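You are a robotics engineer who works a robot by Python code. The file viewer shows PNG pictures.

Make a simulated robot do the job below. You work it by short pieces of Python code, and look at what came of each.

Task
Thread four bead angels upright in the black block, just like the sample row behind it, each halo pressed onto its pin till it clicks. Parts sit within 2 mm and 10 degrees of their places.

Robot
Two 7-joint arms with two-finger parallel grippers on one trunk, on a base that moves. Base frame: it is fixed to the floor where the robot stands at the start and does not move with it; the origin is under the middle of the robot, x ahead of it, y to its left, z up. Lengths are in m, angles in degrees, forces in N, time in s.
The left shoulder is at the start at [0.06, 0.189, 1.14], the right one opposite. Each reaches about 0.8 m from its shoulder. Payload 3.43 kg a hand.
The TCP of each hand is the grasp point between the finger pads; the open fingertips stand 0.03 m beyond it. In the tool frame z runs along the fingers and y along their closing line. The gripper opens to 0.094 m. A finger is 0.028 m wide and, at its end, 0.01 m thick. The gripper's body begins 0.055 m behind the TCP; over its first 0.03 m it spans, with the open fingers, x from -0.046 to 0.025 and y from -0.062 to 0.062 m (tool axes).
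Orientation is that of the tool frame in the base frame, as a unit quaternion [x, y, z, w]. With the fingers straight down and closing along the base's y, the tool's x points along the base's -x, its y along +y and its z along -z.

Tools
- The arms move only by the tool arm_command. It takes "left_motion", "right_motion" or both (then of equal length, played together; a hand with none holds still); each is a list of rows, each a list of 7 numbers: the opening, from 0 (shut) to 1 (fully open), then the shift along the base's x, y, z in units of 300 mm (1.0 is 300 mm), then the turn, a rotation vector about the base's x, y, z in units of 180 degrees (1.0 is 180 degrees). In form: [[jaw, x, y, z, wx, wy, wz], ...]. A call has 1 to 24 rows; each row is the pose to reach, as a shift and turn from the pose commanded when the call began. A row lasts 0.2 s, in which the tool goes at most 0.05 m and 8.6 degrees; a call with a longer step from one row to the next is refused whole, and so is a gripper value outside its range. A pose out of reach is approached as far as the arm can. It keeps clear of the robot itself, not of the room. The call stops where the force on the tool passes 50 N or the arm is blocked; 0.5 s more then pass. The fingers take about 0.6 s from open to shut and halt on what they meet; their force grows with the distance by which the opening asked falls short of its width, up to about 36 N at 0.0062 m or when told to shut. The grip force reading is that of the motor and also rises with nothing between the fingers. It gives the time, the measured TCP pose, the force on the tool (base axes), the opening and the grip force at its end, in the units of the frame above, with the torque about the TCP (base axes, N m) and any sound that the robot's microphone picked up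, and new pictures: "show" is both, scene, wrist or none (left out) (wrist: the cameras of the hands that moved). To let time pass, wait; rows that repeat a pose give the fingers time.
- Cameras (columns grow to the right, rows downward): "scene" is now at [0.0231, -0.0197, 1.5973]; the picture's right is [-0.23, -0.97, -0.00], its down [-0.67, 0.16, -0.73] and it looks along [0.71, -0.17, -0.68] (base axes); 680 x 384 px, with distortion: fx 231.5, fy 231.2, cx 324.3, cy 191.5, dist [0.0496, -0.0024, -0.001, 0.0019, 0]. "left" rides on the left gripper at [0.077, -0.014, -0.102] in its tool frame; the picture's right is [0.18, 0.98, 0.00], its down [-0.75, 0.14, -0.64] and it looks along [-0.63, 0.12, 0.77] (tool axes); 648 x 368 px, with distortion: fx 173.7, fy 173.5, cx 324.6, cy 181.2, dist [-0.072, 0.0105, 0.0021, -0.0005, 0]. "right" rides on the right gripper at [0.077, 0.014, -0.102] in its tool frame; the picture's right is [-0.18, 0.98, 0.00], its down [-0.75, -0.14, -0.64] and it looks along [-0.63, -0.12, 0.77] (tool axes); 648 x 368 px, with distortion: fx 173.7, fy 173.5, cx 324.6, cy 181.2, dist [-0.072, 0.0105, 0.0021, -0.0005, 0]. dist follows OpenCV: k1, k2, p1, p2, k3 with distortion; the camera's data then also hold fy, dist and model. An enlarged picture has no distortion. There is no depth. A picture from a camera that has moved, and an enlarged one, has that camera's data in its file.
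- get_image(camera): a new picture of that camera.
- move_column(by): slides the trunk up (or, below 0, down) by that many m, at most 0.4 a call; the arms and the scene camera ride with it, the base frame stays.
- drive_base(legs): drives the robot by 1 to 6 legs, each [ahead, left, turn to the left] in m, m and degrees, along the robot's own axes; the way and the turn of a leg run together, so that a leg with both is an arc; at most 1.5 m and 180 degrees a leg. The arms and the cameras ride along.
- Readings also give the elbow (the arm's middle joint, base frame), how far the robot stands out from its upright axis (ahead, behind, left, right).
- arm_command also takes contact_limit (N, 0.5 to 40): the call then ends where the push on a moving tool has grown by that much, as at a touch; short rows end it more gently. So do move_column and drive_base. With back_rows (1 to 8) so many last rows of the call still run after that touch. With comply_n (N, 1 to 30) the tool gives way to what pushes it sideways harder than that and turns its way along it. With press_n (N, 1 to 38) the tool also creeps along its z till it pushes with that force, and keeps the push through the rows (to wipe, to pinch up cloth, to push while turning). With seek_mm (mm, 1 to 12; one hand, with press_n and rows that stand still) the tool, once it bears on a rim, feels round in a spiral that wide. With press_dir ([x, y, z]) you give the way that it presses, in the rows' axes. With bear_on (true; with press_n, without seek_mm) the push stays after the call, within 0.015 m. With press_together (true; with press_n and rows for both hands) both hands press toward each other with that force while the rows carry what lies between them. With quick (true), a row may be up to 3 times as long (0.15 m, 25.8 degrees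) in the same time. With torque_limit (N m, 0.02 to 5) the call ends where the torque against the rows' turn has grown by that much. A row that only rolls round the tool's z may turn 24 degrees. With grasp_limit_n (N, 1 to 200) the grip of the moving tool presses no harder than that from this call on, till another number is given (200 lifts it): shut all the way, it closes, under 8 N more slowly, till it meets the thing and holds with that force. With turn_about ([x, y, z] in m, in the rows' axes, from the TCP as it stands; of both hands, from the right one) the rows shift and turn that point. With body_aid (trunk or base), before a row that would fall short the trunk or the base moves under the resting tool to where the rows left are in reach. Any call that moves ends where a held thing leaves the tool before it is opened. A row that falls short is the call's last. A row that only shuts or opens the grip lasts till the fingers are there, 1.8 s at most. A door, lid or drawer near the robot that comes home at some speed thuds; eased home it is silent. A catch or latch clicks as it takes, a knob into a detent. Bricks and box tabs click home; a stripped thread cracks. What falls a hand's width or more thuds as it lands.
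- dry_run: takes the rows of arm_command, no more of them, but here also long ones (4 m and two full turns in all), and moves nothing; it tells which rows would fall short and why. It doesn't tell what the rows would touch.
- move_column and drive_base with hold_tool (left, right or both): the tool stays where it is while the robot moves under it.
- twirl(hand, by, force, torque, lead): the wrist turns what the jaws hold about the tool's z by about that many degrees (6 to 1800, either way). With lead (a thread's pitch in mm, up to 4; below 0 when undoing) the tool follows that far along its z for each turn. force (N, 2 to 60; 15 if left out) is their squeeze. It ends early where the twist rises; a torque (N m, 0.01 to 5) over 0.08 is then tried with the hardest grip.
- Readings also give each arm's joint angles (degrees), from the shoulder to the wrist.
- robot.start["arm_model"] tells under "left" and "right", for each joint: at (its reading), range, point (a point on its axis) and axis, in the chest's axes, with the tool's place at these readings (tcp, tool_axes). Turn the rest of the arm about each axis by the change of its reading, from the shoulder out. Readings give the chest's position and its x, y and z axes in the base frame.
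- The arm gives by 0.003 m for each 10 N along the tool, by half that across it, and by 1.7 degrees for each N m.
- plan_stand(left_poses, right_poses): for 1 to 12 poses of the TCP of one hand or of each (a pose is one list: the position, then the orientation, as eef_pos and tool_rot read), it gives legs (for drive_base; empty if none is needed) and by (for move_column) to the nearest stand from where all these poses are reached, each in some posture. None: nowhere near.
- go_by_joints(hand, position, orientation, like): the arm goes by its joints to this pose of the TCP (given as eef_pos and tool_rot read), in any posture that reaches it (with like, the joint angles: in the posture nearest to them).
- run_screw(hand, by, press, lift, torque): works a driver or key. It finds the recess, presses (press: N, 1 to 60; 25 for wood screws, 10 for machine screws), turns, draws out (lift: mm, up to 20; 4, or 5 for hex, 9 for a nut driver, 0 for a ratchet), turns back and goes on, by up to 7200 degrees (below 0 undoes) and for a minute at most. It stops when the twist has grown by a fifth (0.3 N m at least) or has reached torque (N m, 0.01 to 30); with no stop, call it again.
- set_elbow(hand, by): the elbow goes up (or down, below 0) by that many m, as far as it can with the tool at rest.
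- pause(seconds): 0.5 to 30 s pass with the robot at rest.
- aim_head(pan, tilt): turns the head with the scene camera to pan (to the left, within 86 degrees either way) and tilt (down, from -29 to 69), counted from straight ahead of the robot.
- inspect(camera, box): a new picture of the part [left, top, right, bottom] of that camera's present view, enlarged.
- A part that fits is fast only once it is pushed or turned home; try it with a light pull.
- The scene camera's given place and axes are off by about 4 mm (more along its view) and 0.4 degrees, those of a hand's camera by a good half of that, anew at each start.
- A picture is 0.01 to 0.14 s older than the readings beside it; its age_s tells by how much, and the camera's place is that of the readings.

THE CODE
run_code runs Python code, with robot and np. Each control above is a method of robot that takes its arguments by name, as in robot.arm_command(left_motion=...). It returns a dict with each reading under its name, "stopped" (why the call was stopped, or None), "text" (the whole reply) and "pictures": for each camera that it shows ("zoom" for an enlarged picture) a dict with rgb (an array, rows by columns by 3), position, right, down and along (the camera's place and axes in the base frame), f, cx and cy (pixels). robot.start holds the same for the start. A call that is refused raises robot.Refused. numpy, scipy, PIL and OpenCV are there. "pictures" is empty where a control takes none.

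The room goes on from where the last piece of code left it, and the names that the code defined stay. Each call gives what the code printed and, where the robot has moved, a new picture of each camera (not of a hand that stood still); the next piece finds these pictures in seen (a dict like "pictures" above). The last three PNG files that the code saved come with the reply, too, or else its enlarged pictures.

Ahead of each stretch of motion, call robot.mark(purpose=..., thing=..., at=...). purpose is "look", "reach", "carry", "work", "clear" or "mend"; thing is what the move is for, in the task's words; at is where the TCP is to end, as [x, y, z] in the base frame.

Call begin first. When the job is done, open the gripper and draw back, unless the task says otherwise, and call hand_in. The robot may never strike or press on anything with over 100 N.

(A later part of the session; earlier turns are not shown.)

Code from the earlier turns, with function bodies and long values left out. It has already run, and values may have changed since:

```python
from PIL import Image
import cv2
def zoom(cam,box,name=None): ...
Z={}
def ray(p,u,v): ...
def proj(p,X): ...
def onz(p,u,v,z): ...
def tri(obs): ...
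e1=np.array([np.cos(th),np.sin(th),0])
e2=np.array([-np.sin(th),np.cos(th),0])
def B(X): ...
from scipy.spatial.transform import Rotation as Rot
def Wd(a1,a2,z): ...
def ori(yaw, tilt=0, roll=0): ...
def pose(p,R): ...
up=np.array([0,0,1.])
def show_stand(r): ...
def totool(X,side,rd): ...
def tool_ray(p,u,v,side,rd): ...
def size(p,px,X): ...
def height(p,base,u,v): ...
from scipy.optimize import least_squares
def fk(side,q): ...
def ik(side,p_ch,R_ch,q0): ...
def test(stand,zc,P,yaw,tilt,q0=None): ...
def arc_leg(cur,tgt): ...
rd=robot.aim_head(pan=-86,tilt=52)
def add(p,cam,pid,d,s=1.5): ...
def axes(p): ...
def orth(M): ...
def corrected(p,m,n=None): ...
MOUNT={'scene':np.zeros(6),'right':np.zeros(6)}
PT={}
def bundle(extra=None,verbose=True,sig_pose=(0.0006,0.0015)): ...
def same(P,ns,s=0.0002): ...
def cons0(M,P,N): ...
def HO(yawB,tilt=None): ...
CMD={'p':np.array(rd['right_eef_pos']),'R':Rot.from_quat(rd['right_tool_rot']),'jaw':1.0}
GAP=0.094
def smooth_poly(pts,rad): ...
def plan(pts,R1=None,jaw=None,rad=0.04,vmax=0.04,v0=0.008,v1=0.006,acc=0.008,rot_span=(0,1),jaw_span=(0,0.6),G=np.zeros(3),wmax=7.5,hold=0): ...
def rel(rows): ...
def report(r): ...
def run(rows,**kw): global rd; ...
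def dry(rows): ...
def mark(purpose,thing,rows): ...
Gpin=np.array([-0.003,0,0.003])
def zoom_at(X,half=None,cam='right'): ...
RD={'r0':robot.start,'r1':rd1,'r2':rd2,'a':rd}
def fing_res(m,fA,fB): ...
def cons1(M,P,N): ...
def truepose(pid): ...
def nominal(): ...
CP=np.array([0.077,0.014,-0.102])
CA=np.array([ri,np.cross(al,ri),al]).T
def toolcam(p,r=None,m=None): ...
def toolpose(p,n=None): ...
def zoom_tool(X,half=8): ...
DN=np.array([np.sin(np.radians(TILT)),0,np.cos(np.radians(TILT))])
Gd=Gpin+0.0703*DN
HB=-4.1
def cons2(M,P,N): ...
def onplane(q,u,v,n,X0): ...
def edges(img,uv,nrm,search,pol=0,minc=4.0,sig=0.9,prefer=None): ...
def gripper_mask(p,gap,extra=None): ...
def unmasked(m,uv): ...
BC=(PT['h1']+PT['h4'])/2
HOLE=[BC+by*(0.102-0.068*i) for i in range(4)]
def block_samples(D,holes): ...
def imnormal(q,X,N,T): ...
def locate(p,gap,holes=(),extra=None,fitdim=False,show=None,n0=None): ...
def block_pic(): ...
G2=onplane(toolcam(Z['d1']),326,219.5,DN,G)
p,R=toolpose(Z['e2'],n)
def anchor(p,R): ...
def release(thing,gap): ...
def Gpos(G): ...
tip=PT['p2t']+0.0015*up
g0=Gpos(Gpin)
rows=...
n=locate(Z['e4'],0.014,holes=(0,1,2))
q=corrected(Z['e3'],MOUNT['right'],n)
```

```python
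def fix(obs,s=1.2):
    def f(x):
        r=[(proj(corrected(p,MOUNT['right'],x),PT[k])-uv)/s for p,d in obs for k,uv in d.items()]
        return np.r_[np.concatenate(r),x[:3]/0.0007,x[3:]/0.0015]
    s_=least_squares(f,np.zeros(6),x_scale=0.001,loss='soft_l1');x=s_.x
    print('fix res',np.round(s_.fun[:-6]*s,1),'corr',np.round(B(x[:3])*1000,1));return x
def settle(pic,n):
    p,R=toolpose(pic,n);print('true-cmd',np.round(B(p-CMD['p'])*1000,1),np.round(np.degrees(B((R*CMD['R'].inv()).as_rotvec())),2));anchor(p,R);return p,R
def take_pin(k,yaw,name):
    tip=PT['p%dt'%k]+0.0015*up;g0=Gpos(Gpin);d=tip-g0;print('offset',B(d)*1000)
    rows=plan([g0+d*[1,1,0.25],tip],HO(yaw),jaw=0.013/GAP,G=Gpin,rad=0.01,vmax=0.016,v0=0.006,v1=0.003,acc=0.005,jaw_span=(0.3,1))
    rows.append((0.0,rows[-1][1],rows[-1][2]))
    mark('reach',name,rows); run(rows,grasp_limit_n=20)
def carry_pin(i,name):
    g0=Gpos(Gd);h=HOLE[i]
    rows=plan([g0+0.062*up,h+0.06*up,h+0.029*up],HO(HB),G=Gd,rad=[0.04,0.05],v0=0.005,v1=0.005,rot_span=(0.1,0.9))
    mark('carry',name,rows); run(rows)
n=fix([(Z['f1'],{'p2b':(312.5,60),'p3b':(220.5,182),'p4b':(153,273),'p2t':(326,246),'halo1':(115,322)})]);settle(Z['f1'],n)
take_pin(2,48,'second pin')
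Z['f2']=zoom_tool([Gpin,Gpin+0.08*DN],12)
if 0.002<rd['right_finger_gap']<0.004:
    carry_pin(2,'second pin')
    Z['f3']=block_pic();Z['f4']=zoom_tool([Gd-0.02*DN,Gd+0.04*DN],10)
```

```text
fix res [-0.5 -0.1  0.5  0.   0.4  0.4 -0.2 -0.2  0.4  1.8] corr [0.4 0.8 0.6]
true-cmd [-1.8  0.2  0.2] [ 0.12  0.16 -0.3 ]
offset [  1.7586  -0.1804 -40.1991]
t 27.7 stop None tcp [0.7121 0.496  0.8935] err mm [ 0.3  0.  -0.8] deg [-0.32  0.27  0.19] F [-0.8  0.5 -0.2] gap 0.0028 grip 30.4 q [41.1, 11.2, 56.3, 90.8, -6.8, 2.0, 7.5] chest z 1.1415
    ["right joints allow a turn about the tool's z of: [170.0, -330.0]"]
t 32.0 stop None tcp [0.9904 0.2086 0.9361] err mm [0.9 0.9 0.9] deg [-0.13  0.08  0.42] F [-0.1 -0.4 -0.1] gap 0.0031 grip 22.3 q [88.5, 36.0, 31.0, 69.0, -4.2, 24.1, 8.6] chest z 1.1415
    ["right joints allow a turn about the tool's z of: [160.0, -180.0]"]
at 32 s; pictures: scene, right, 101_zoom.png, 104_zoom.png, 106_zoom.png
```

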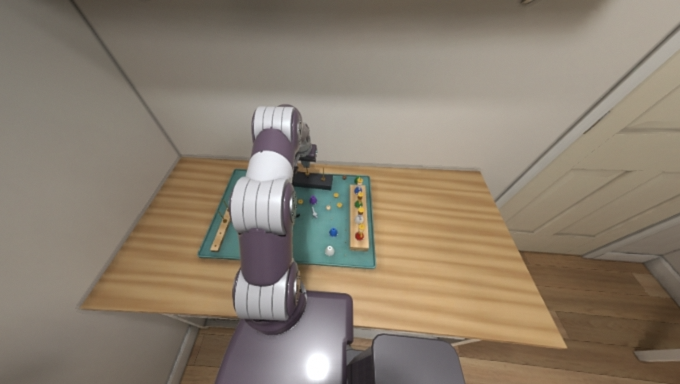

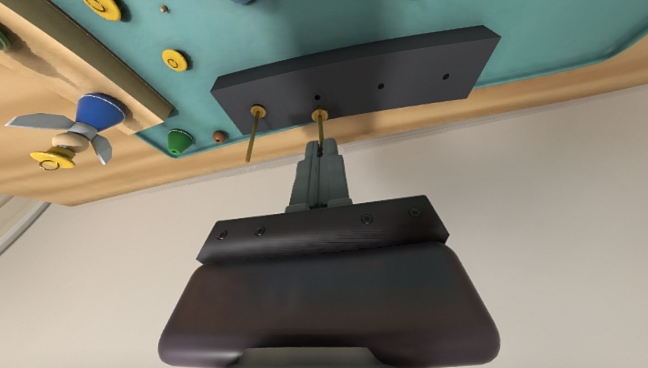

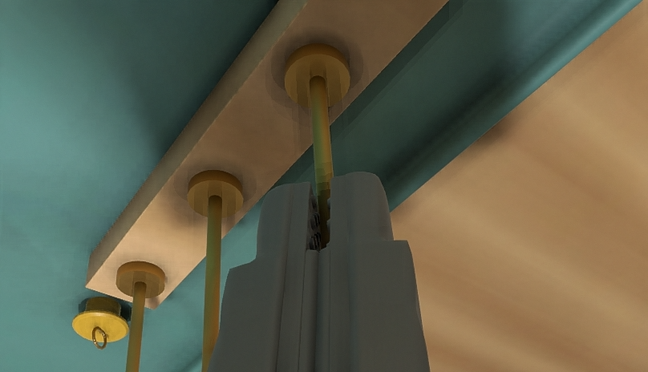

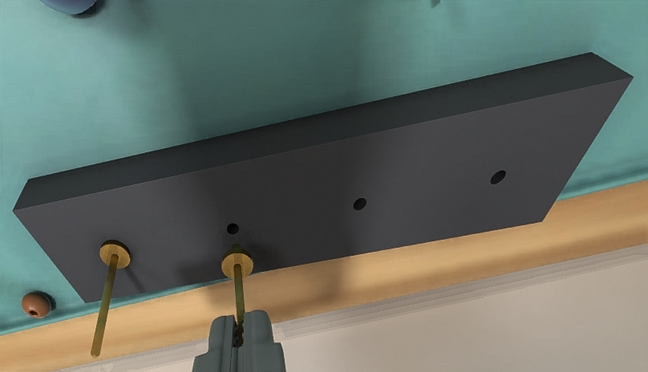

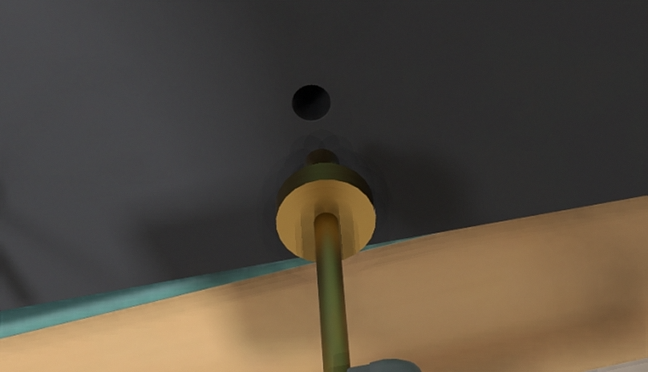

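```python
def circ_basis(ax):
    u=np.cross(ax,[0,1,0]);u/=np.linalg.norm(u);return u,np.cross(ax,u)
def fit_circles(q,C0,ax,circs,mask=None,searches=(10,5,2.5),prior=0.003,show=None,minc=2.5,free_r=False,along_prior=None):
    """circs: list of (height along ax, radius, selector(N,view)->bool or None). returns centre"""
    img=q['rgb'].astype(float);u,v=circ_basis(ax);t=np.linspace(0,2*np.pi,72,endpoint=False)
    Nn=np.cos(t)[:,None]*u+np.sin(t)[:,None]*v
    view=q['position']-C0;view=view-ax*(view@ax);view/=np.linalg.norm(view);cosv=Nn@view
    sel=[np.ones(72,bool) if s_ is None else s_(cosv) for _,_,s_ in circs]
    def pts(x): return np.concatenate([x[:3]+ax*h_+(r_+x[3+i])*Nn[sl] for i,((h_,r_,_),sl) in enumerate(zip(circs,sel))])
    N=np.concatenate([Nn[sl] for sl in sel]);x=np.r_[C0,np.zeros(len(circs))]
    for se in searches:
        uv,n=imnormal(q,pts(x),N,np.cross(ax,N));off,ok,st=edges(img,uv,n,se,0,minc,prefer=se)
        if mask is not None: ok&=unmasked(mask,uv)
        tg=uv+off[:,None]*n
        def f(x):
            r=np.r_[((proj(q,pts(x)[ok])-tg[ok])*n[ok]).sum(1)/0.7,(x[:3]-C0)/prior,x[3:]/(0.002 if free_r else 1e-6)]
            return np.r_[r,((x[:3]-C0)@ax)/along_prior] if along_prior else r
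        s=least_squares(f,x,x_scale=0.001,loss='cauchy',f_scale=1.0 if se<4 else 2.0);x=s.x
    r=s.fun[:ok.sum()]*0.7
    print('circles: n',int(ok.sum()),'inl',int((np.abs(r)<1).sum()),'med',round(float(np.median(np.abs(r))),2),'shift mm',np.round((x[:3]-C0)*1000,2),('dr',np.round(x[3:]*1000,2)) if free_r else '')
    if show:
        im=cv2.resize(q['rgb'],None,fx=2,fy=2,interpolation=cv2.INTER_CUBIC).copy();U=proj(q,pts(x))
        for (a_,b_) in U[~ok]: cv2.circle(im,(int(2*a_+1),int(2*b_+1)),1,(0,0,255),-1)
        for (a_,b_),rr in zip(U[ok],r): cv2.circle(im,(int(2*a_+1),int(2*b_+1)),1,(0,255,0) if abs(rr)<1 else (255,0,0),-1)
        Image.fromarray(im).save(show)
    return x[:3]
UPT=-DN
Ge=fit_circles(toolcam(Z['e1']),G2,UPT,[(0,0.008,lambda c:c>-0.9)]);pe,Re=toolpose(Z['e2'],locate(Z['e2'],0.003,holes=(0,1,2)));print('seated disc rel hole',B(pe+Re.apply(Ge)-HOLE[3])*1000)
G=fit_circles(toolcam(Z['f4']),G2,UPT,[(0,0.008,lambda c:c>-0.9)],show='cf.png');print(G)
n=locate(Z['f3'],0.003,holes=(0,1,2));settle(Z['f3'],n)
print('hole-disc',B(HOLE[2]-Gpos(G))*1000)
```

```text
circles: n 62 inl 62 med 0.1 shift mm [-0.42 -0.21  0.9 ] 
locate: n [59, 66, 15, 20, 48] med 0.05 inl 208 corr [ 1.36  0.41 -0.42] [0.5 0.1 1.7] 
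seated disc rel hole [0.6968 0.1079 4.133 ]
circles: n 62 inl 62 med 0.12 shift mm [-0.6  -0.21  0.51] 
[ 0.0205 -0.0002  0.0688]
locate: n [60, 70, 20, 20, 48] med 0.05 inl 215 corr [ 0.38  2.14 -0.93] [ 1.8 -1.   0.9] 
true-cmd [ 1.8  0.8 -0.4] [0.05 0.04 0.51]
hole-disc [ -2.1352  -0.6823 -29.0404]
at 32 s; pictures: cf.png
```

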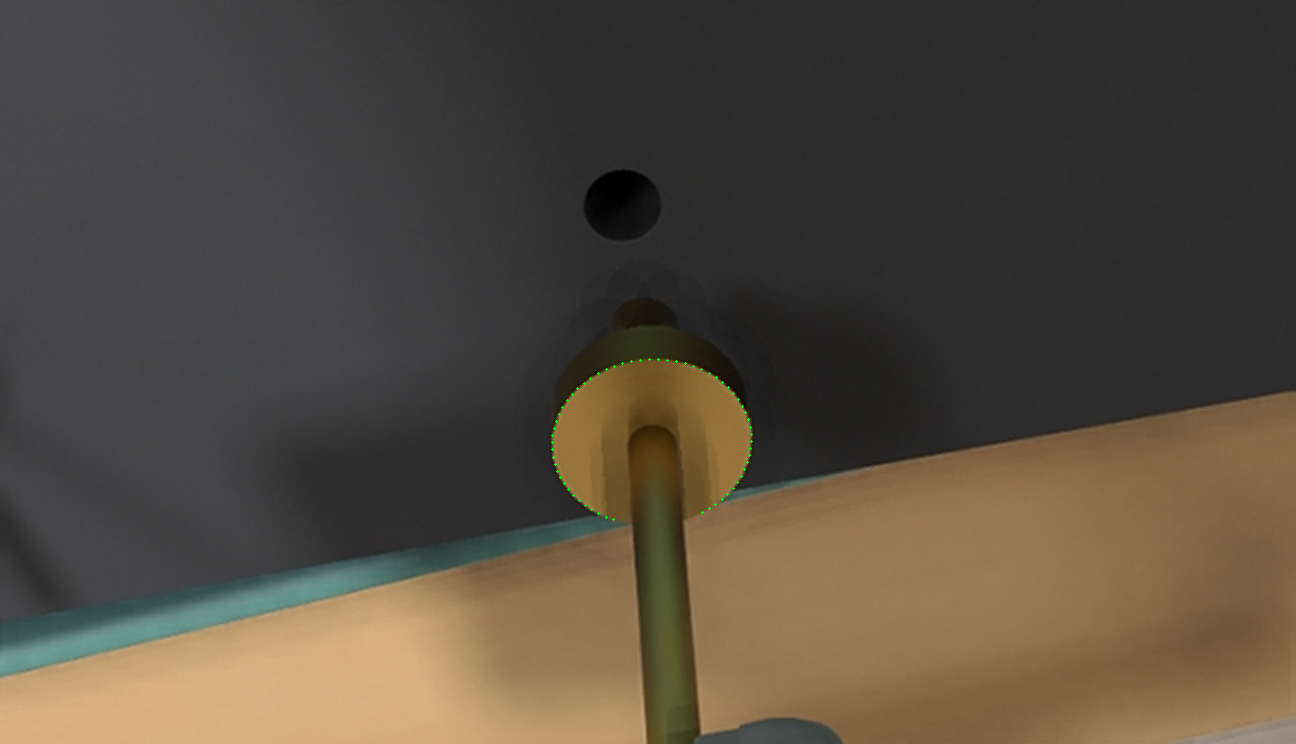

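```python
def seat_pin(i,G,name):
    g0=Gpos(G);t=HOLE[i]+0.0028*up;d=t-g0
    rows=plan([g0+d*[1,1,0.25],t],HO(HB),G=G,rad=0.003,vmax=0.005,v0=0.004,v1=0.002,acc=0.003,rot_span=(0,0.3))
    mark('carry',name,rows); run(rows,contact_limit=4)
    pic=block_pic();z=zoom_tool([Gd-0.02*DN,Gd+0.04*DN],10)
    G=fit_circles(toolcam(z),G,UPT,[(0,0.008,lambda c:c>-0.9)])
    settle(pic,locate(pic,0.003,holes=tuple(range(i))));e=B(Gpos(G)-HOLE[i])*1000
    print('disc rel hole',e);return e
e=seat_pin(2,G,'second pin')
```

```text
t 33.5 stop None tcp [0.9878 0.2071 0.9105] err mm [-1.4 -0.8  2. ] deg [ 0.2   0.12 -0.12] F [0.3 1.2 2.8] gap 0.0031 grip 22.1 q [88.6, 38.6, 32.2, 68.2, -4.7, 21.2, 9.6] chest z 1.1415
    ["right joints allow a turn about the tool's z of: [160.0, -180.0]"]
circles: n 62 inl 62 med 0.09 shift mm [ 0.08  0.05 -0.23] 
locate: n [58, 70, 20, 20, 32] med 0.05 inl 200 corr [-0.1   0.44 -0.05] [ 0.7 -0.6  3.2] 
true-cmd [ 0.4 -0.6  1.2] [0.15 0.07 0.04]
disc rel hole [ 0.1916 -0.3212  4.2284]
at 34 s; pictures: scene, right, 110_zoom.png, 112_zoom.png
```

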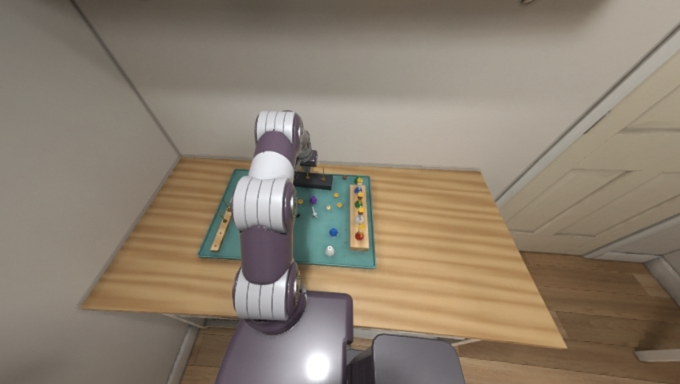

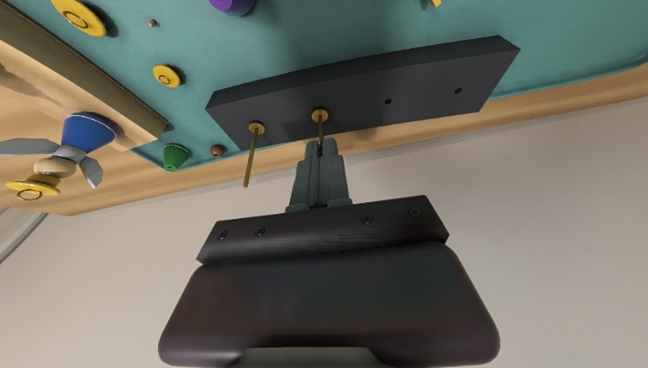

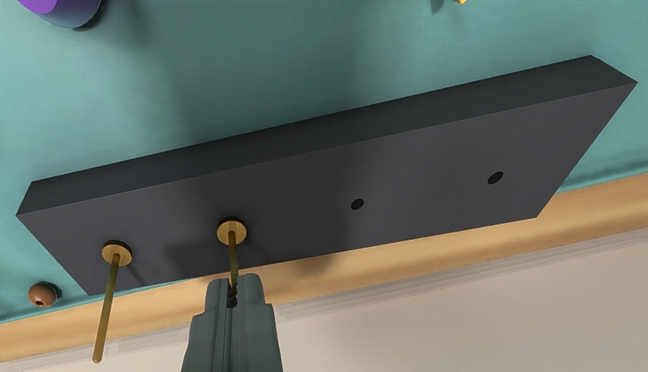

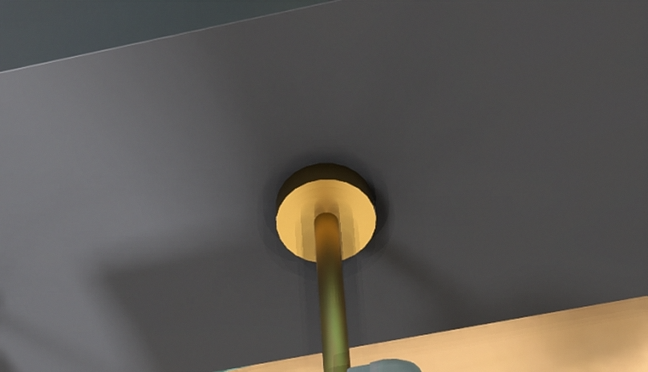

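```python
def to_pin(k,yaw,name):
    tip=PT['p%dt'%k]+0.0015*up;g0=Gpos(Gpin)
    rows=plan([g0+0.068*up,tip+0.078*up,tip+0.04*up],HO(yaw),jaw=0.022/GAP,G=Gpin,rad=[0.03,0.04],v0=0.008,v1=0.006,rot_span=(0.1,0.9),jaw_span=(0.1,0.5))
    mark('reach',name,rows); run(rows)
release('second pin',0.014)
to_pin(3,43,'third pin')
Z['h1']=zoom_at([PT['p3t']+0.02*up,PT['p3b']-0.005*up],12)
```

```text
t 34.3 stop None tcp [0.9882 0.2063 0.9079] err mm [-1.3 -1.  -1.9] deg [-0.38  0.1  -0.46] F [-0.4  0.  -0.2] gap 0.014 grip 0.1 q [88.5, 38.8, 32.2, 68.0, -6.0, 21.3, 11.2] chest z 1.1415
    ["right joints allow a turn about the tool's z of: [160.0, -180.0]"]
t 38.3 stop None tcp [0.7596 0.4952 0.9332] err mm [-1.9 -1.1 -1.1] deg [-0.06 -0.01 -0.49] F [-0.3 -0.3  0.6] gap 0.0219 grip 0.0 q [46.0, 15.6, 42.4, 93.8, -3.2, 8.0, 4.5] chest z 1.1423
    ["right joints allow a turn about the tool's z of: [160.0, -280.0]"]
at 38 s; pictures: scene, right, 117_zoom.png
```

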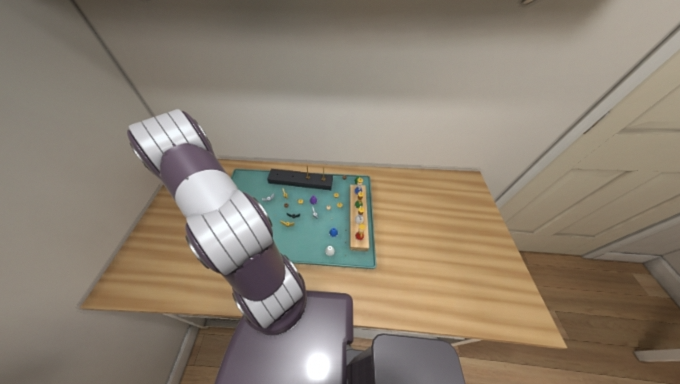

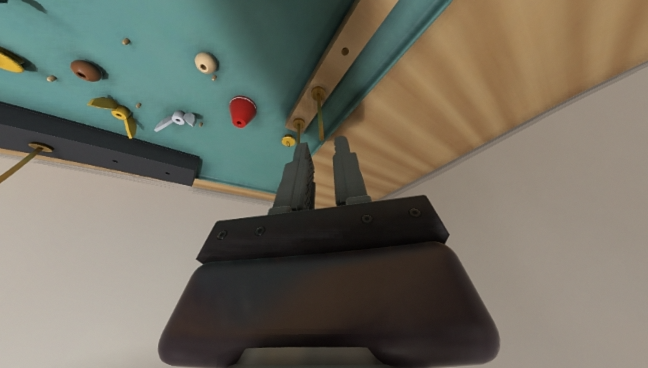

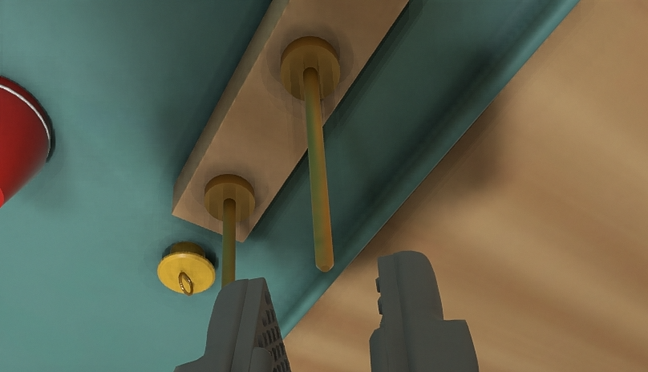

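```python
n=fix([(Z['h1'],{'p3b':(310.5,73),'p4b':(229.5,201),'p3t':(324,262),'halo1':(186,272)})]);settle(Z['h1'],n)
take_pin(3,43,'third pin')
def look_pin(i):
    pic=block_pic();z=zoom_tool([Gd-0.02*DN,Gd+0.04*DN],10)
    G=fit_circles(toolcam(z),G2,UPT,[(0,0.008,lambda c:c>-0.9)],searches=(16,8,4,2.5))
    settle(pic,locate(pic,0.003,holes=tuple(range(i+1))));print(G,'hole-disc',B(HOLE[i]-Gpos(G))*1000);return G
if 0.002<rd['right_finger_gap']<0.004:
    carry_pin(1,'third pin');G=look_pin(1)
```

```text
fix res [-0.5 -0.1  0.5  0.3  0.5 -1.3 -0.1  0.4] corr [-1.7  0.2 -1.1]
true-cmd [-2.  -1.5  0.1] [ 0.03 -0.04 -0.33]
offset [  2.0262   1.5391 -40.1006]
t 40.9 stop None tcp [0.7618 0.4969 0.895 ] err mm [0.3 0.6 0.7] deg [-0.37 -0.37  0.13] F [-0.2  0.1 -0.4] gap 0.0029 grip 36.0 q [45.6, 19.5, 48.4, 87.6, -12.0, 4.6, 13.0] chest z 1.1423
    ["right joints allow a turn about the tool's z of: [170.0, -330.0]"]
t 44.0 stop None tcp [0.9932 0.2772 0.9344] err mm [-1.3  1.7 -0.8] deg [-0.49 -0.23  0.1 ] F [-0.1 -0.4 -0.6] gap 0.0028 grip 22.2 q [80.0, 38.0, 30.1, 66.4, -11.7, 26.3, 23.5] chest z 1.1419
    ["right joints allow a turn about the tool's z of: [150.0, -190.0]"]
circles: n 62 inl 62 med 0.09 shift mm [ 0.37 -0.23 -1.11] 
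locate: n [63, 70, 19, 19, 32] med 0.05 inl 202 corr [0.05 0.86 0.13] [1.6 0.6 1.8] 
true-cmd [-0.1  1.8 -0.5] [-0.41 -0.12  0.11]
[ 0.0215 -0.0002  0.0672] hole-disc [  1.0523  -1.1806 -30.1715]
at 44 s; pictures: scene, right, 122_zoom.png, 124_zoom.png
```

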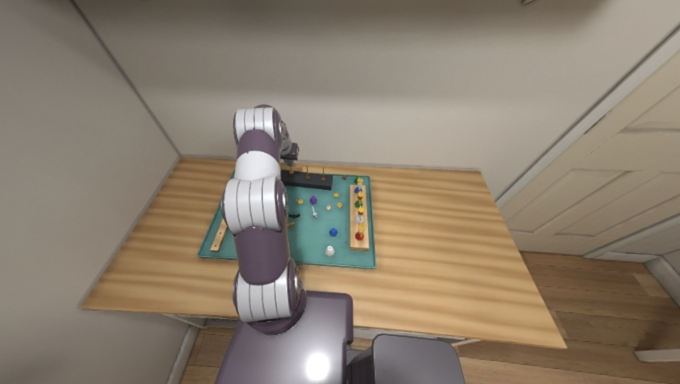

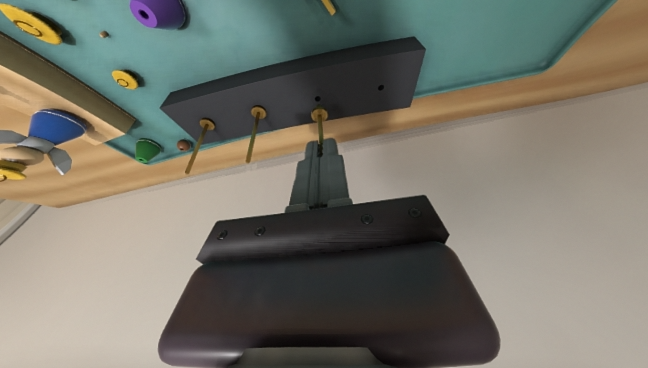

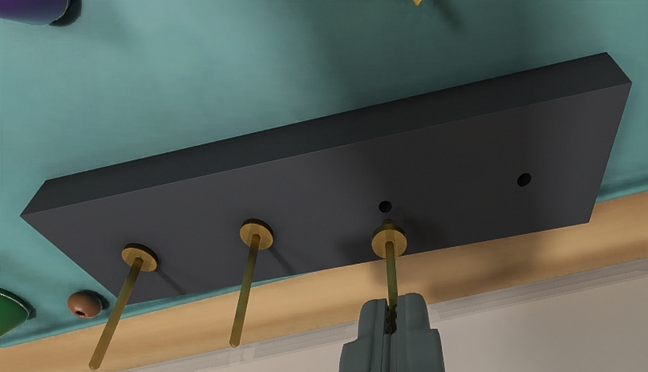

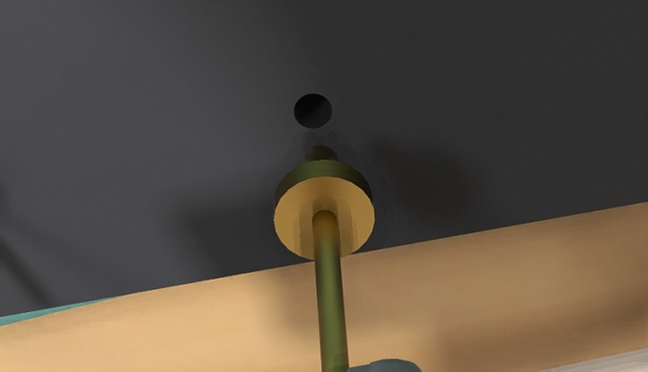

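```python
e=seat_pin(1,G,'third pin')
if e[2]<5.0 and np.hypot(e[0],e[1])<1.0:
    release('third pin',0.014)
    to_pin(4,39,'fourth pin')
    Z['i1']=zoom_at([PT['p4t']+0.02*up,PT['p4b']-0.005*up],12)
    Z['i2']=zoom_at([PT['red'],PT['light1'],PT['silver1'],PT['halo1'],PT['p4t']],14)
```

```text
t 45.4 stop stopped in row 5 (right hand): the force on the tool changed by as much as was asked; the commanded pose now lies on the row's line, as far along as the tool got tcp [0.996  0.2734 0.921 ] err mm [0. 0. 0.] deg [-0.03 -0.15  0.07] F [ 0.  -0.1 -1.2] gap 0.0028 grip 22.3 q [80.5, 40.2, 30.2, 65.3, -10.7, 25.1, 22.4] chest z 1.1419
    ["right joints allow a turn about the tool's z of: [150.0, -190.0]", "stopped in row 5 (right hand): the force on the tool changed by as much as was asked; the commanded pose now lies on the row's line, as far along as the tool got"]
circles: n 62 inl 62 med 0.08 shift mm [0.31 0.01 0.08] 
locate: n [67, 70, 20, 19, 16] med 0.05 inl 191 corr [ 0.49  0.55 -0.62] [1.8 0.6 2.6] 
true-cmd [ 1.5  1.3 -1.2] [ 0.11 -0.1   0.16]
disc rel hole [ 1.7677 -0.7305 15.1051]
at 45 s; pictures: scene, right, 128_zoom.png, 130_zoom.png
```

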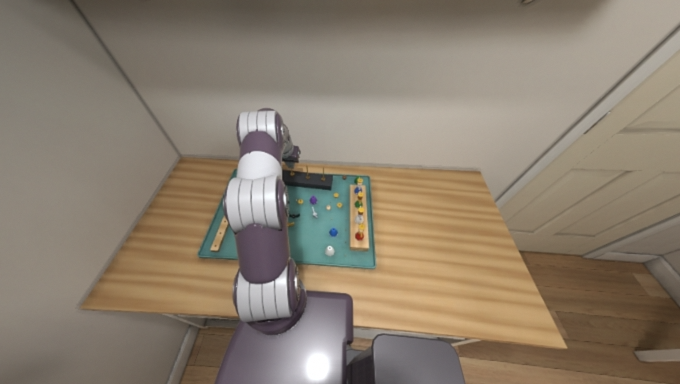

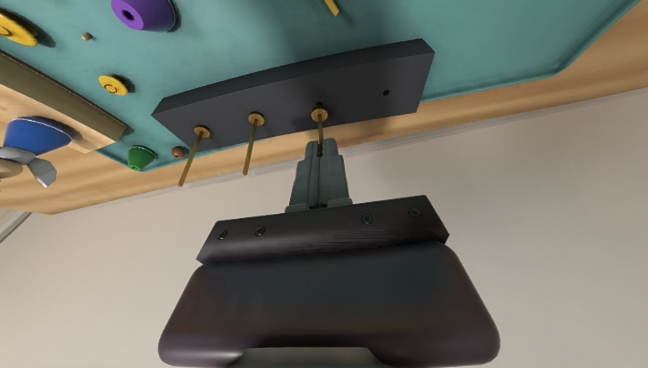

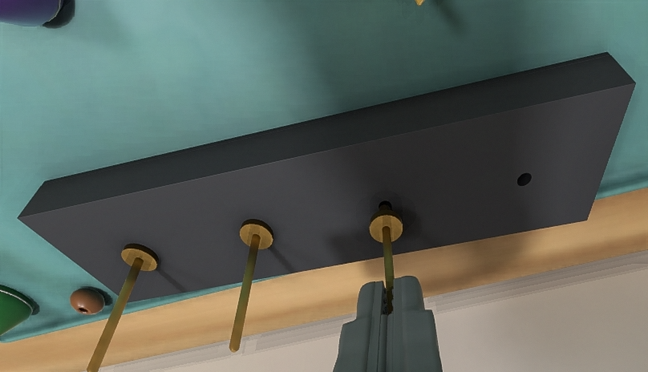

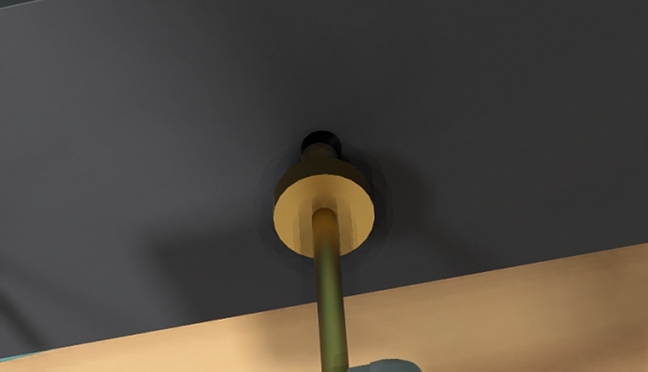

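```python
g0=CMD['p'].copy();d=-(e[0]*e1+e[1]*e2)/1000-0.0003*e1
rows=[(0.0,g0+d+0.0003*up,CMD['R'])]*2+[(0.0,g0+d-z_*up,CMD['R']) for z_ in (0.003,0.007,0.010,0.012)]
mark('mend','third pin',rows); run(rows,contact_limit=4)
def check_pin(i,G):
    pic=block_pic();z=zoom_tool([Gd-0.02*DN,Gd+0.04*DN],10)
    G=fit_circles(toolcam(z),G,UPT,[(0,0.008,lambda c:c>-0.9)])
    settle(pic,locate(pic,0.003,holes=tuple(range(i))));e=B(Gpos(G)-HOLE[i])*1000
    print('disc rel hole',e);return e
e=check_pin(1,G)
```

```text
t 47.0 stop None tcp [0.9932 0.2757 0.9082] err mm [-2.2  0.2  0.4] deg [-0.21 -0.29 -0.1 ] F [ 1.5 -1.1  1.5] gap 0.0028 grip 22.1 q [80.3, 41.0, 31.1, 65.1, -12.1, 23.4, 23.9] chest z 1.1419
    ["right joints allow a turn about the tool's z of: [150.0, -190.0]"]
circles: n 62 inl 62 med 0.08 shift mm [ 0.3  -0.1  -0.07] 
locate: n [67, 70, 20, 19, 16] med 0.04 inl 192 corr [1.26 1.46 0.4 ] [-0.1 -0.4  0.6] 
true-cmd [0.2 0.4 1.5] [-0.08 -0.25  0.  ]
disc rel hole [0.159  0.1611 4.767 ]
at 47 s; pictures: scene, right, 134_zoom.png, 136_zoom.png
```

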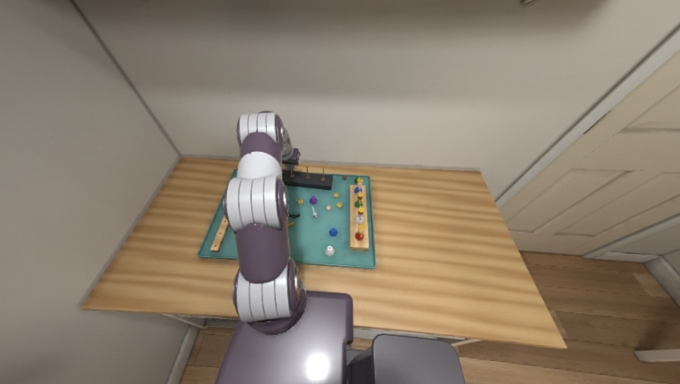

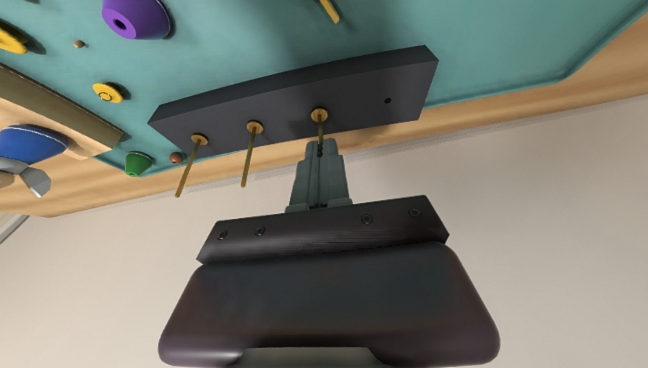

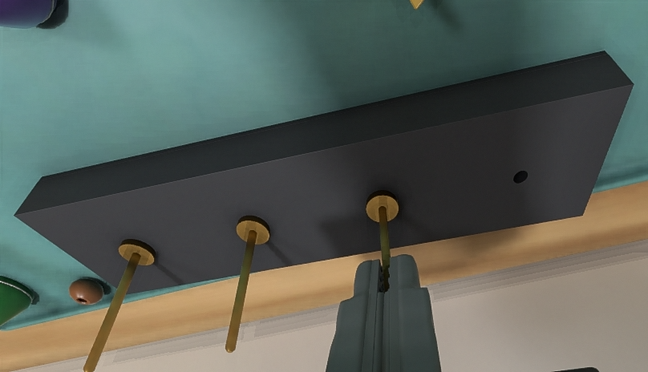

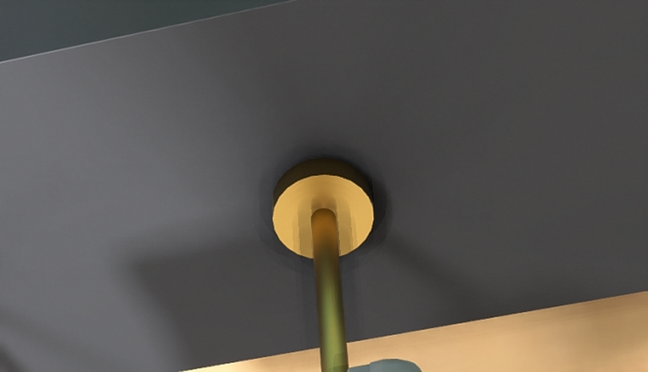

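```python
release('third pin',0.014)
to_pin(4,39,'fourth pin')
Z['i1']=zoom_at([PT['p4t']+0.02*up,PT['p4b']-0.005*up],12)
Z['i2']=zoom_at([PT['red'],PT['light1'],PT['silver1'],PT['halo1'],PT['p4t']],14)
```

```text
t 47.8 stop None tcp [0.993  0.2752 0.9075] err mm [-2.7 -0.6 -1.8] deg [-0.11  0.55 -0.09] F [-0.5 -0.   0.5] gap 0.0138 grip 0.1 q [80.3, 41.3, 30.8, 65.0, -11.7, 24.0, 23.5] chest z 1.1419
    ["right joints allow a turn about the tool's z of: [150.0, -190.0]"]
t 50.8 stop None tcp [0.8102 0.4974 0.9329] err mm [-1.4  0.9 -1.4] deg [-0.28  0.37 -0.48] F [-1.1  1.1  0. ] gap 0.022 grip 0.1 q [49.9, 22.5, 38.5, 85.7, -2.3, 13.7, 3.6] chest z 1.1424
    ["right joints allow a turn about the tool's z of: [170.0, -170.0]"]
at 51 s; pictures: scene, right, 141_zoom.png, 143_zoom.png
```

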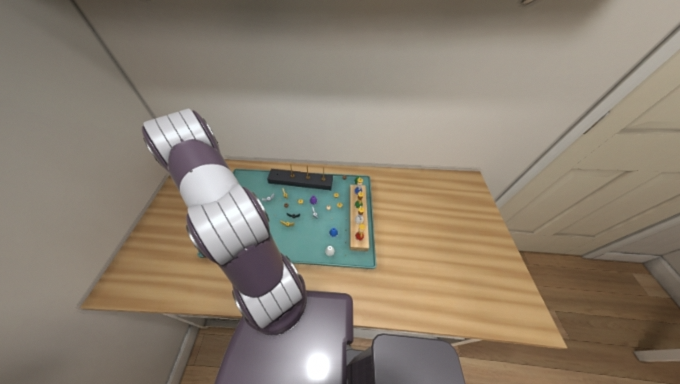

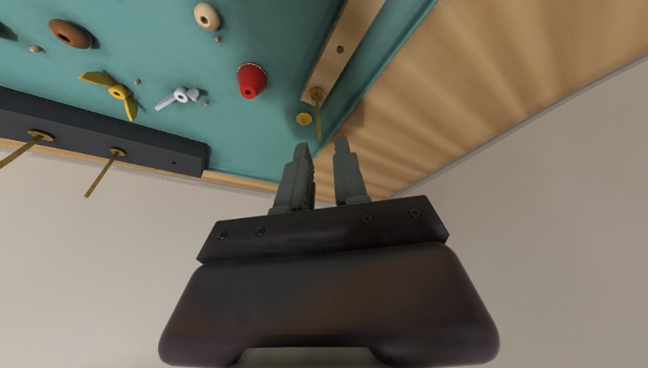

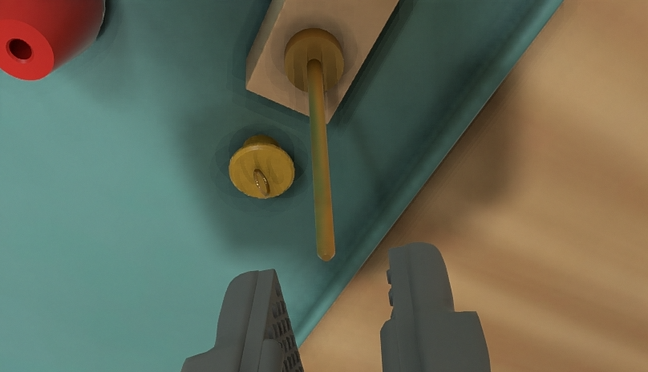

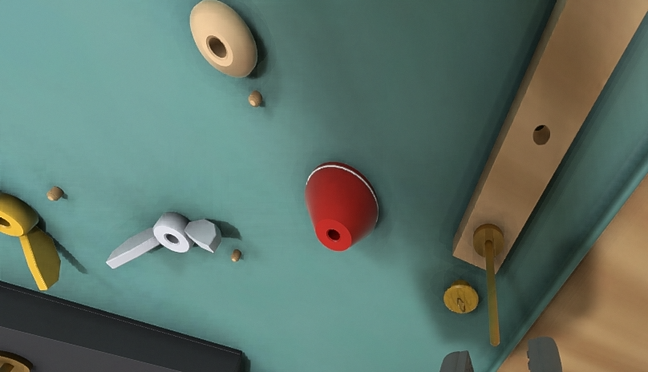

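```python
RD['i']=rd
add(Z['i1'],'right','i',{'p4b':(314.5,65),'p4t':(326,251),'halo1':(262,171),'red':(19,49)})
add(Z['i2'],'right','i',{'light1':(217,47),'silver1':(172,238),'red':(333,235),'s1R':(109,266)})
n=fix([(Z['i1'],{'p4b':(314.5,65),'p4t':(326,251),'halo1':(262,171),'red':(19,49)}),(Z['i2'],{'light1':(217,47),'silver1':(172,238)})]);settle(Z['i1'],n)
take_pin(4,39,'fourth pin')
def carry_pin(i,name):
    g0=Gpos(Gd);h=HOLE[i]
    rows=plan([g0+0.062*up,h+0.065*up,h+0.021*up],HO(HB),G=Gd,rad=[0.04,0.028],v0=0.005,v1=0.003,acc=0.006,rot_span=(0.1,0.8))
    mark('carry',name,rows); run(rows)
if 0.002<rd['right_finger_gap']<0.004:
    carry_pin(0,'fourth pin');G=look_pin(0)
```

```text
fix res [-0.5 -1.   0.1 -0.3 -1.7  0.8  1.8  1.1  0.6 -0.6 -0.5 -0.3] corr [-0.   0.1 -0.4]
true-cmd [-1.6  1.3 -0.6] [-0.29  0.36 -0.41]
offset [  1.5761  -1.2479 -39.3486]
t 53.8 stop None tcp [0.81   0.4948 0.8942] err mm [-1.6 -1.7 -0.1] deg [-0.11  0.32  0.13] F [-0.3 -1.2  0.1] gap 0.0032 grip 22.2 q [50.4, 27.6, 40.3, 83.7, -0.5, 8.5, 0.9] chest z 1.1424
    ["right joints allow a turn about the tool's z of: [170.0, -170.0]"]
t 57.2 stop None tcp [0.9995 0.3414 0.9263] err mm [-0.1 -2.  -0.9] deg [-0.07 -0.02  0.2 ] F [0.1 0.5 1. ] gap 0.0032 grip 22.3 q [73.0, 43.8, 27.5, 60.2, -14.0, 30.3, 31.7] chest z 1.142
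    ["right joints allow a turn about the tool's z of: [140.0, -200.0]"]
circles: n 62 inl 62 med 0.09 shift mm [-1.81 -0.18  0.14] 
locate: n [62, 70, 4, 14, 16] med 0.04 inl 165 corr [-0.48  0.23 -0.28] [0.8 0.4 0. ] 
true-cmd [ 1.7 -1.4 -1.4] [-0.02 -0.06  0.31]
[ 0.0193 -0.0001  0.0684] hole-disc [ -3.1152   1.6492 -20.7669]
at 57 s; pictures: scene, right, 148_zoom.png, 150_zoom.png
```

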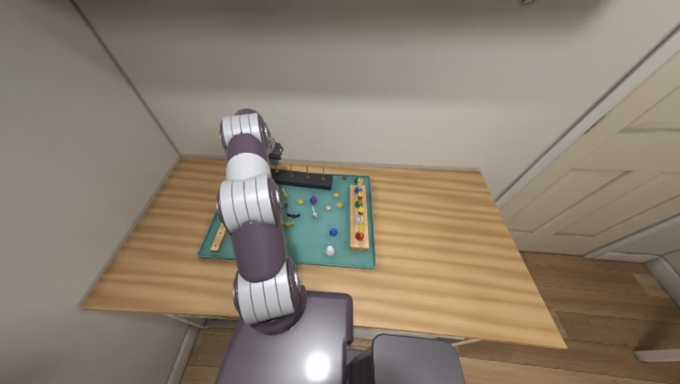

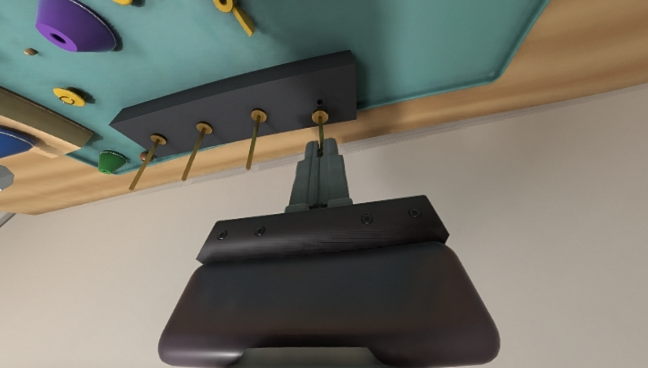

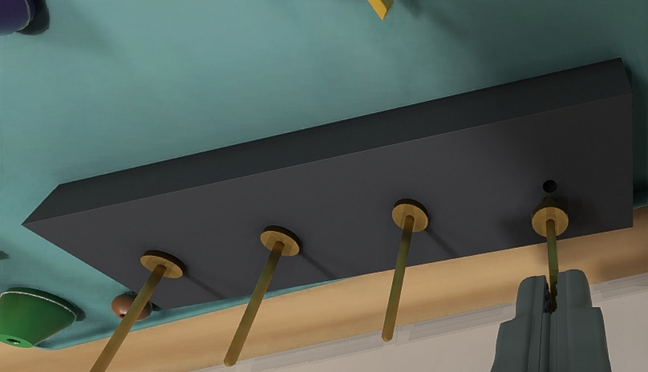

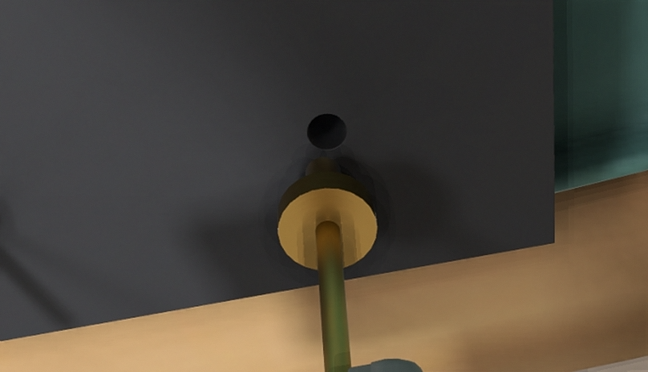

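```python
def insert_rows(d,clear,jaw=0.0,fast=0.005):
    """lateral part first (within the clearance), slow entry, then down"""
    g0=CMD['p'].copy();lat=d*[1,1,0];D=-d[2];R=CMD['R']
    zs=[(0.6,0.15*clear),(1,0.35*clear),(1,0.7*clear)];z_=0.7*clear;step=0.0025
    while z_<D-1e-6:
        rem=D-z_;step=min(fast,step*1.35,max(0.002,rem*0.6));z_=min(D,z_+step)
        if D-z_<0.0008: z_=D
        zs.append((1,z_))
    return [(jaw,g0+lat*a_-z_*up,R) for a_,z_ in zs]
d=HOLE[0]+0.0028*up-0.0004*e1-Gpos(G)
rows=insert_rows(d,0.0055)
mark('carry','fourth pin',rows); run(rows,contact_limit=4)
e=check_pin(0,G)
```

```text
t 58.8 stop None tcp [0.9958 0.342  0.9096] err mm [-1.9 -1.6  1.8] deg [-0.01 -0.21 -0.13] F [1.3 0.8 1.7] gap 0.0032 grip 22.2 q [72.7, 44.8, 28.7, 60.2, -15.2, 28.0, 33.3] chest z 1.142
    ["right joints allow a turn about the tool's z of: [140.0, -200.0]"]
circles: n 62 inl 62 med 0.09 shift mm [-0.01 -0.01 -0.05] 
locate: n [56, 70, 4, 15, 0] med 0.04 inl 145 corr [0.38 1.16 0.92] [0.1 1.8 0.1] 
true-cmd [ 0.2 -0.2  2. ] [ 0.07 -0.05  0.  ]
disc rel hole [-0.1392 -0.0802  4.8839]
at 59 s; pictures: scene, right, 154_zoom.png, 156_zoom.png
```

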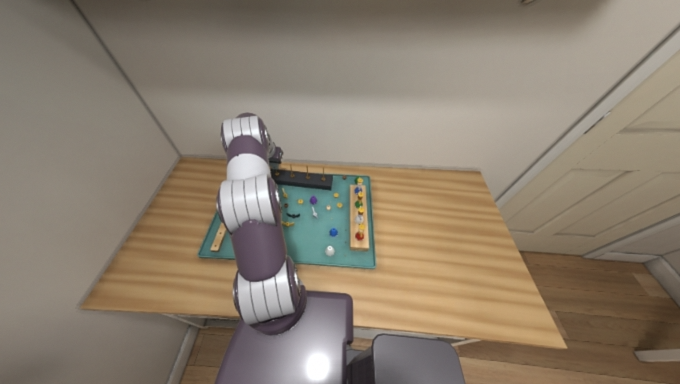

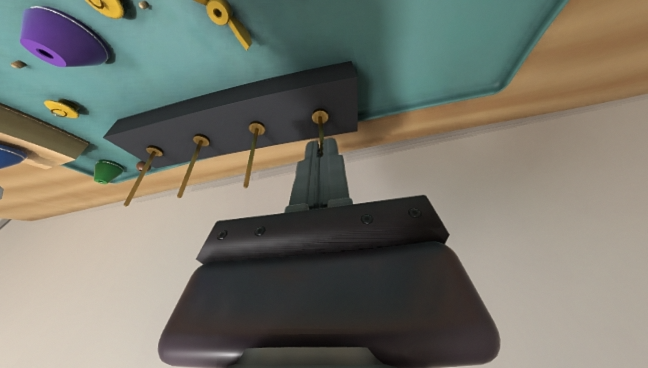

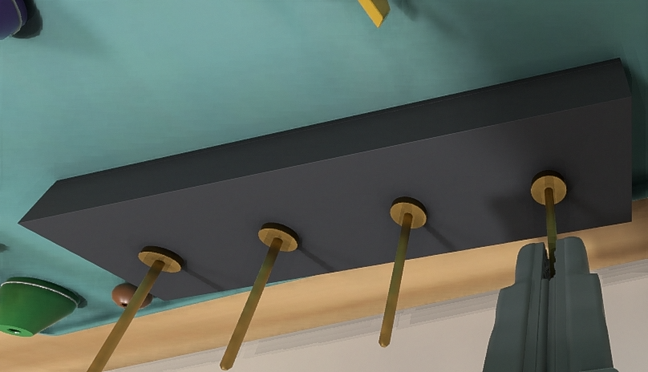

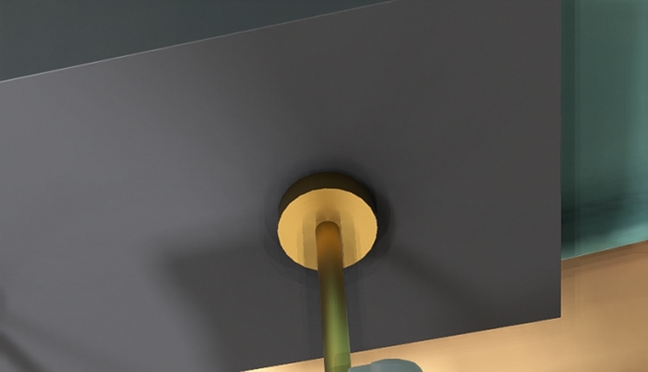

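```python
release('fourth pin',0.014)
Z['j1']=block_pic();nj=locate(Z['j1'],0.014);settle(Z['j1'],nj)
PIN=[None]*4
def measure_pin(i,n,show=None):
    z=zoom_at([HOLE[i]+0.004*up],14);q=corrected(z,MOUNT['right'],n)
    C=fit_circles(q,HOLE[i]+0.004*up,up,[(0,0.008,lambda c:c>-0.85)],along_prior=0.00005,searches=(12,6,2.5),show=show)
    print('pin',i,'rel hole',B(C-HOLE[i])*1000);return C
for i in (0,1): PIN[i]=measure_pin(i,nj)
q0=toolcam(Z['g1']) 
g1=corrected(Z['g1'],MOUNT['scene']);p0=np.array(robot.start['right_eef_pos']);R0s=Rot.from_quat(robot.start['right_tool_rot'])
im=cv2.resize(Z['g1']['rgb'],None,fx=2,fy=2,interpolation=cv2.INTER_CUBIC).copy()
def drawbox(im,q,pts,col,s=2):
    uv=proj(q,pts)*s
    for i in range(8):
        for k in (1,2,4):
            if not i&k: cv2.line(im,tuple(int(x) for x in uv[i]),tuple(int(x) for x in uv[i|k]),col,1)
def boxpts(bx): return np.array([[x,y,z] for x in bx[0] for y in bx[1] for z in bx[2]])
drawbox(im,g1,p0+R0s.apply(boxpts([(-0.046,0.025),(-0.062,0.062),(-0.10,-0.055)])),(0,255,0))
camb=np.array([CP+CA@v for v in boxpts([(-0.016,0.016),(-0.016,0.016),(-0.026,0.002)])])
drawbox(im,g1,p0+R0s.apply(camb),(255,0,0))
t=np.linspace(0,2*np.pi,60)
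for zz,rr in [(-0.105,0.04),(-0.12,0.04)]:
    for u,v in proj(g1,p0+R0s.apply(np.c_[rr*np.cos(t),rr*np.sin(t),t*0+zz]))*2: cv2.circle(im,(int(u),int(v)),1,(0,255,255),-1)
Image.fromarray(im[150:770,380:1050]).save('grip.png')
```

```text
t 59.5 stop None tcp [0.9955 0.3426 0.9089] err mm [-2.4 -0.8 -0.9] deg [-0.1  -0.03 -0.11] F [-0.4  0.6  0.3] gap 0.0142 grip 0.0 q [72.7, 44.9, 28.8, 60.2, -15.3, 27.9, 33.5] chest z 1.142
    ["right joints allow a turn about the tool's z of: [140.0, -200.0]"]
locate: n [54, 70, 5, 15, 0] med 0.04 inl 143 corr [ 1.45  0.43 -0.73] [0.9 1.4 0.5] 
true-cmd [-0.4 -0.3 -2.1] [ 0.03 -0.08  0.01]
circles: n 59 inl 59 med 0.26 shift mm [ 0.13 -0.15 -0.  ] 
pin 0 rel hole [ 0.1813 -0.0838  3.9986]
circles: n 60 inl 60 med 0.26 shift mm [ 0.22  0.01 -0.02] 
pin 1 rel hole [0.2039 0.0927 3.9845]
at 60 s; pictures: scene, right, grip.png
```

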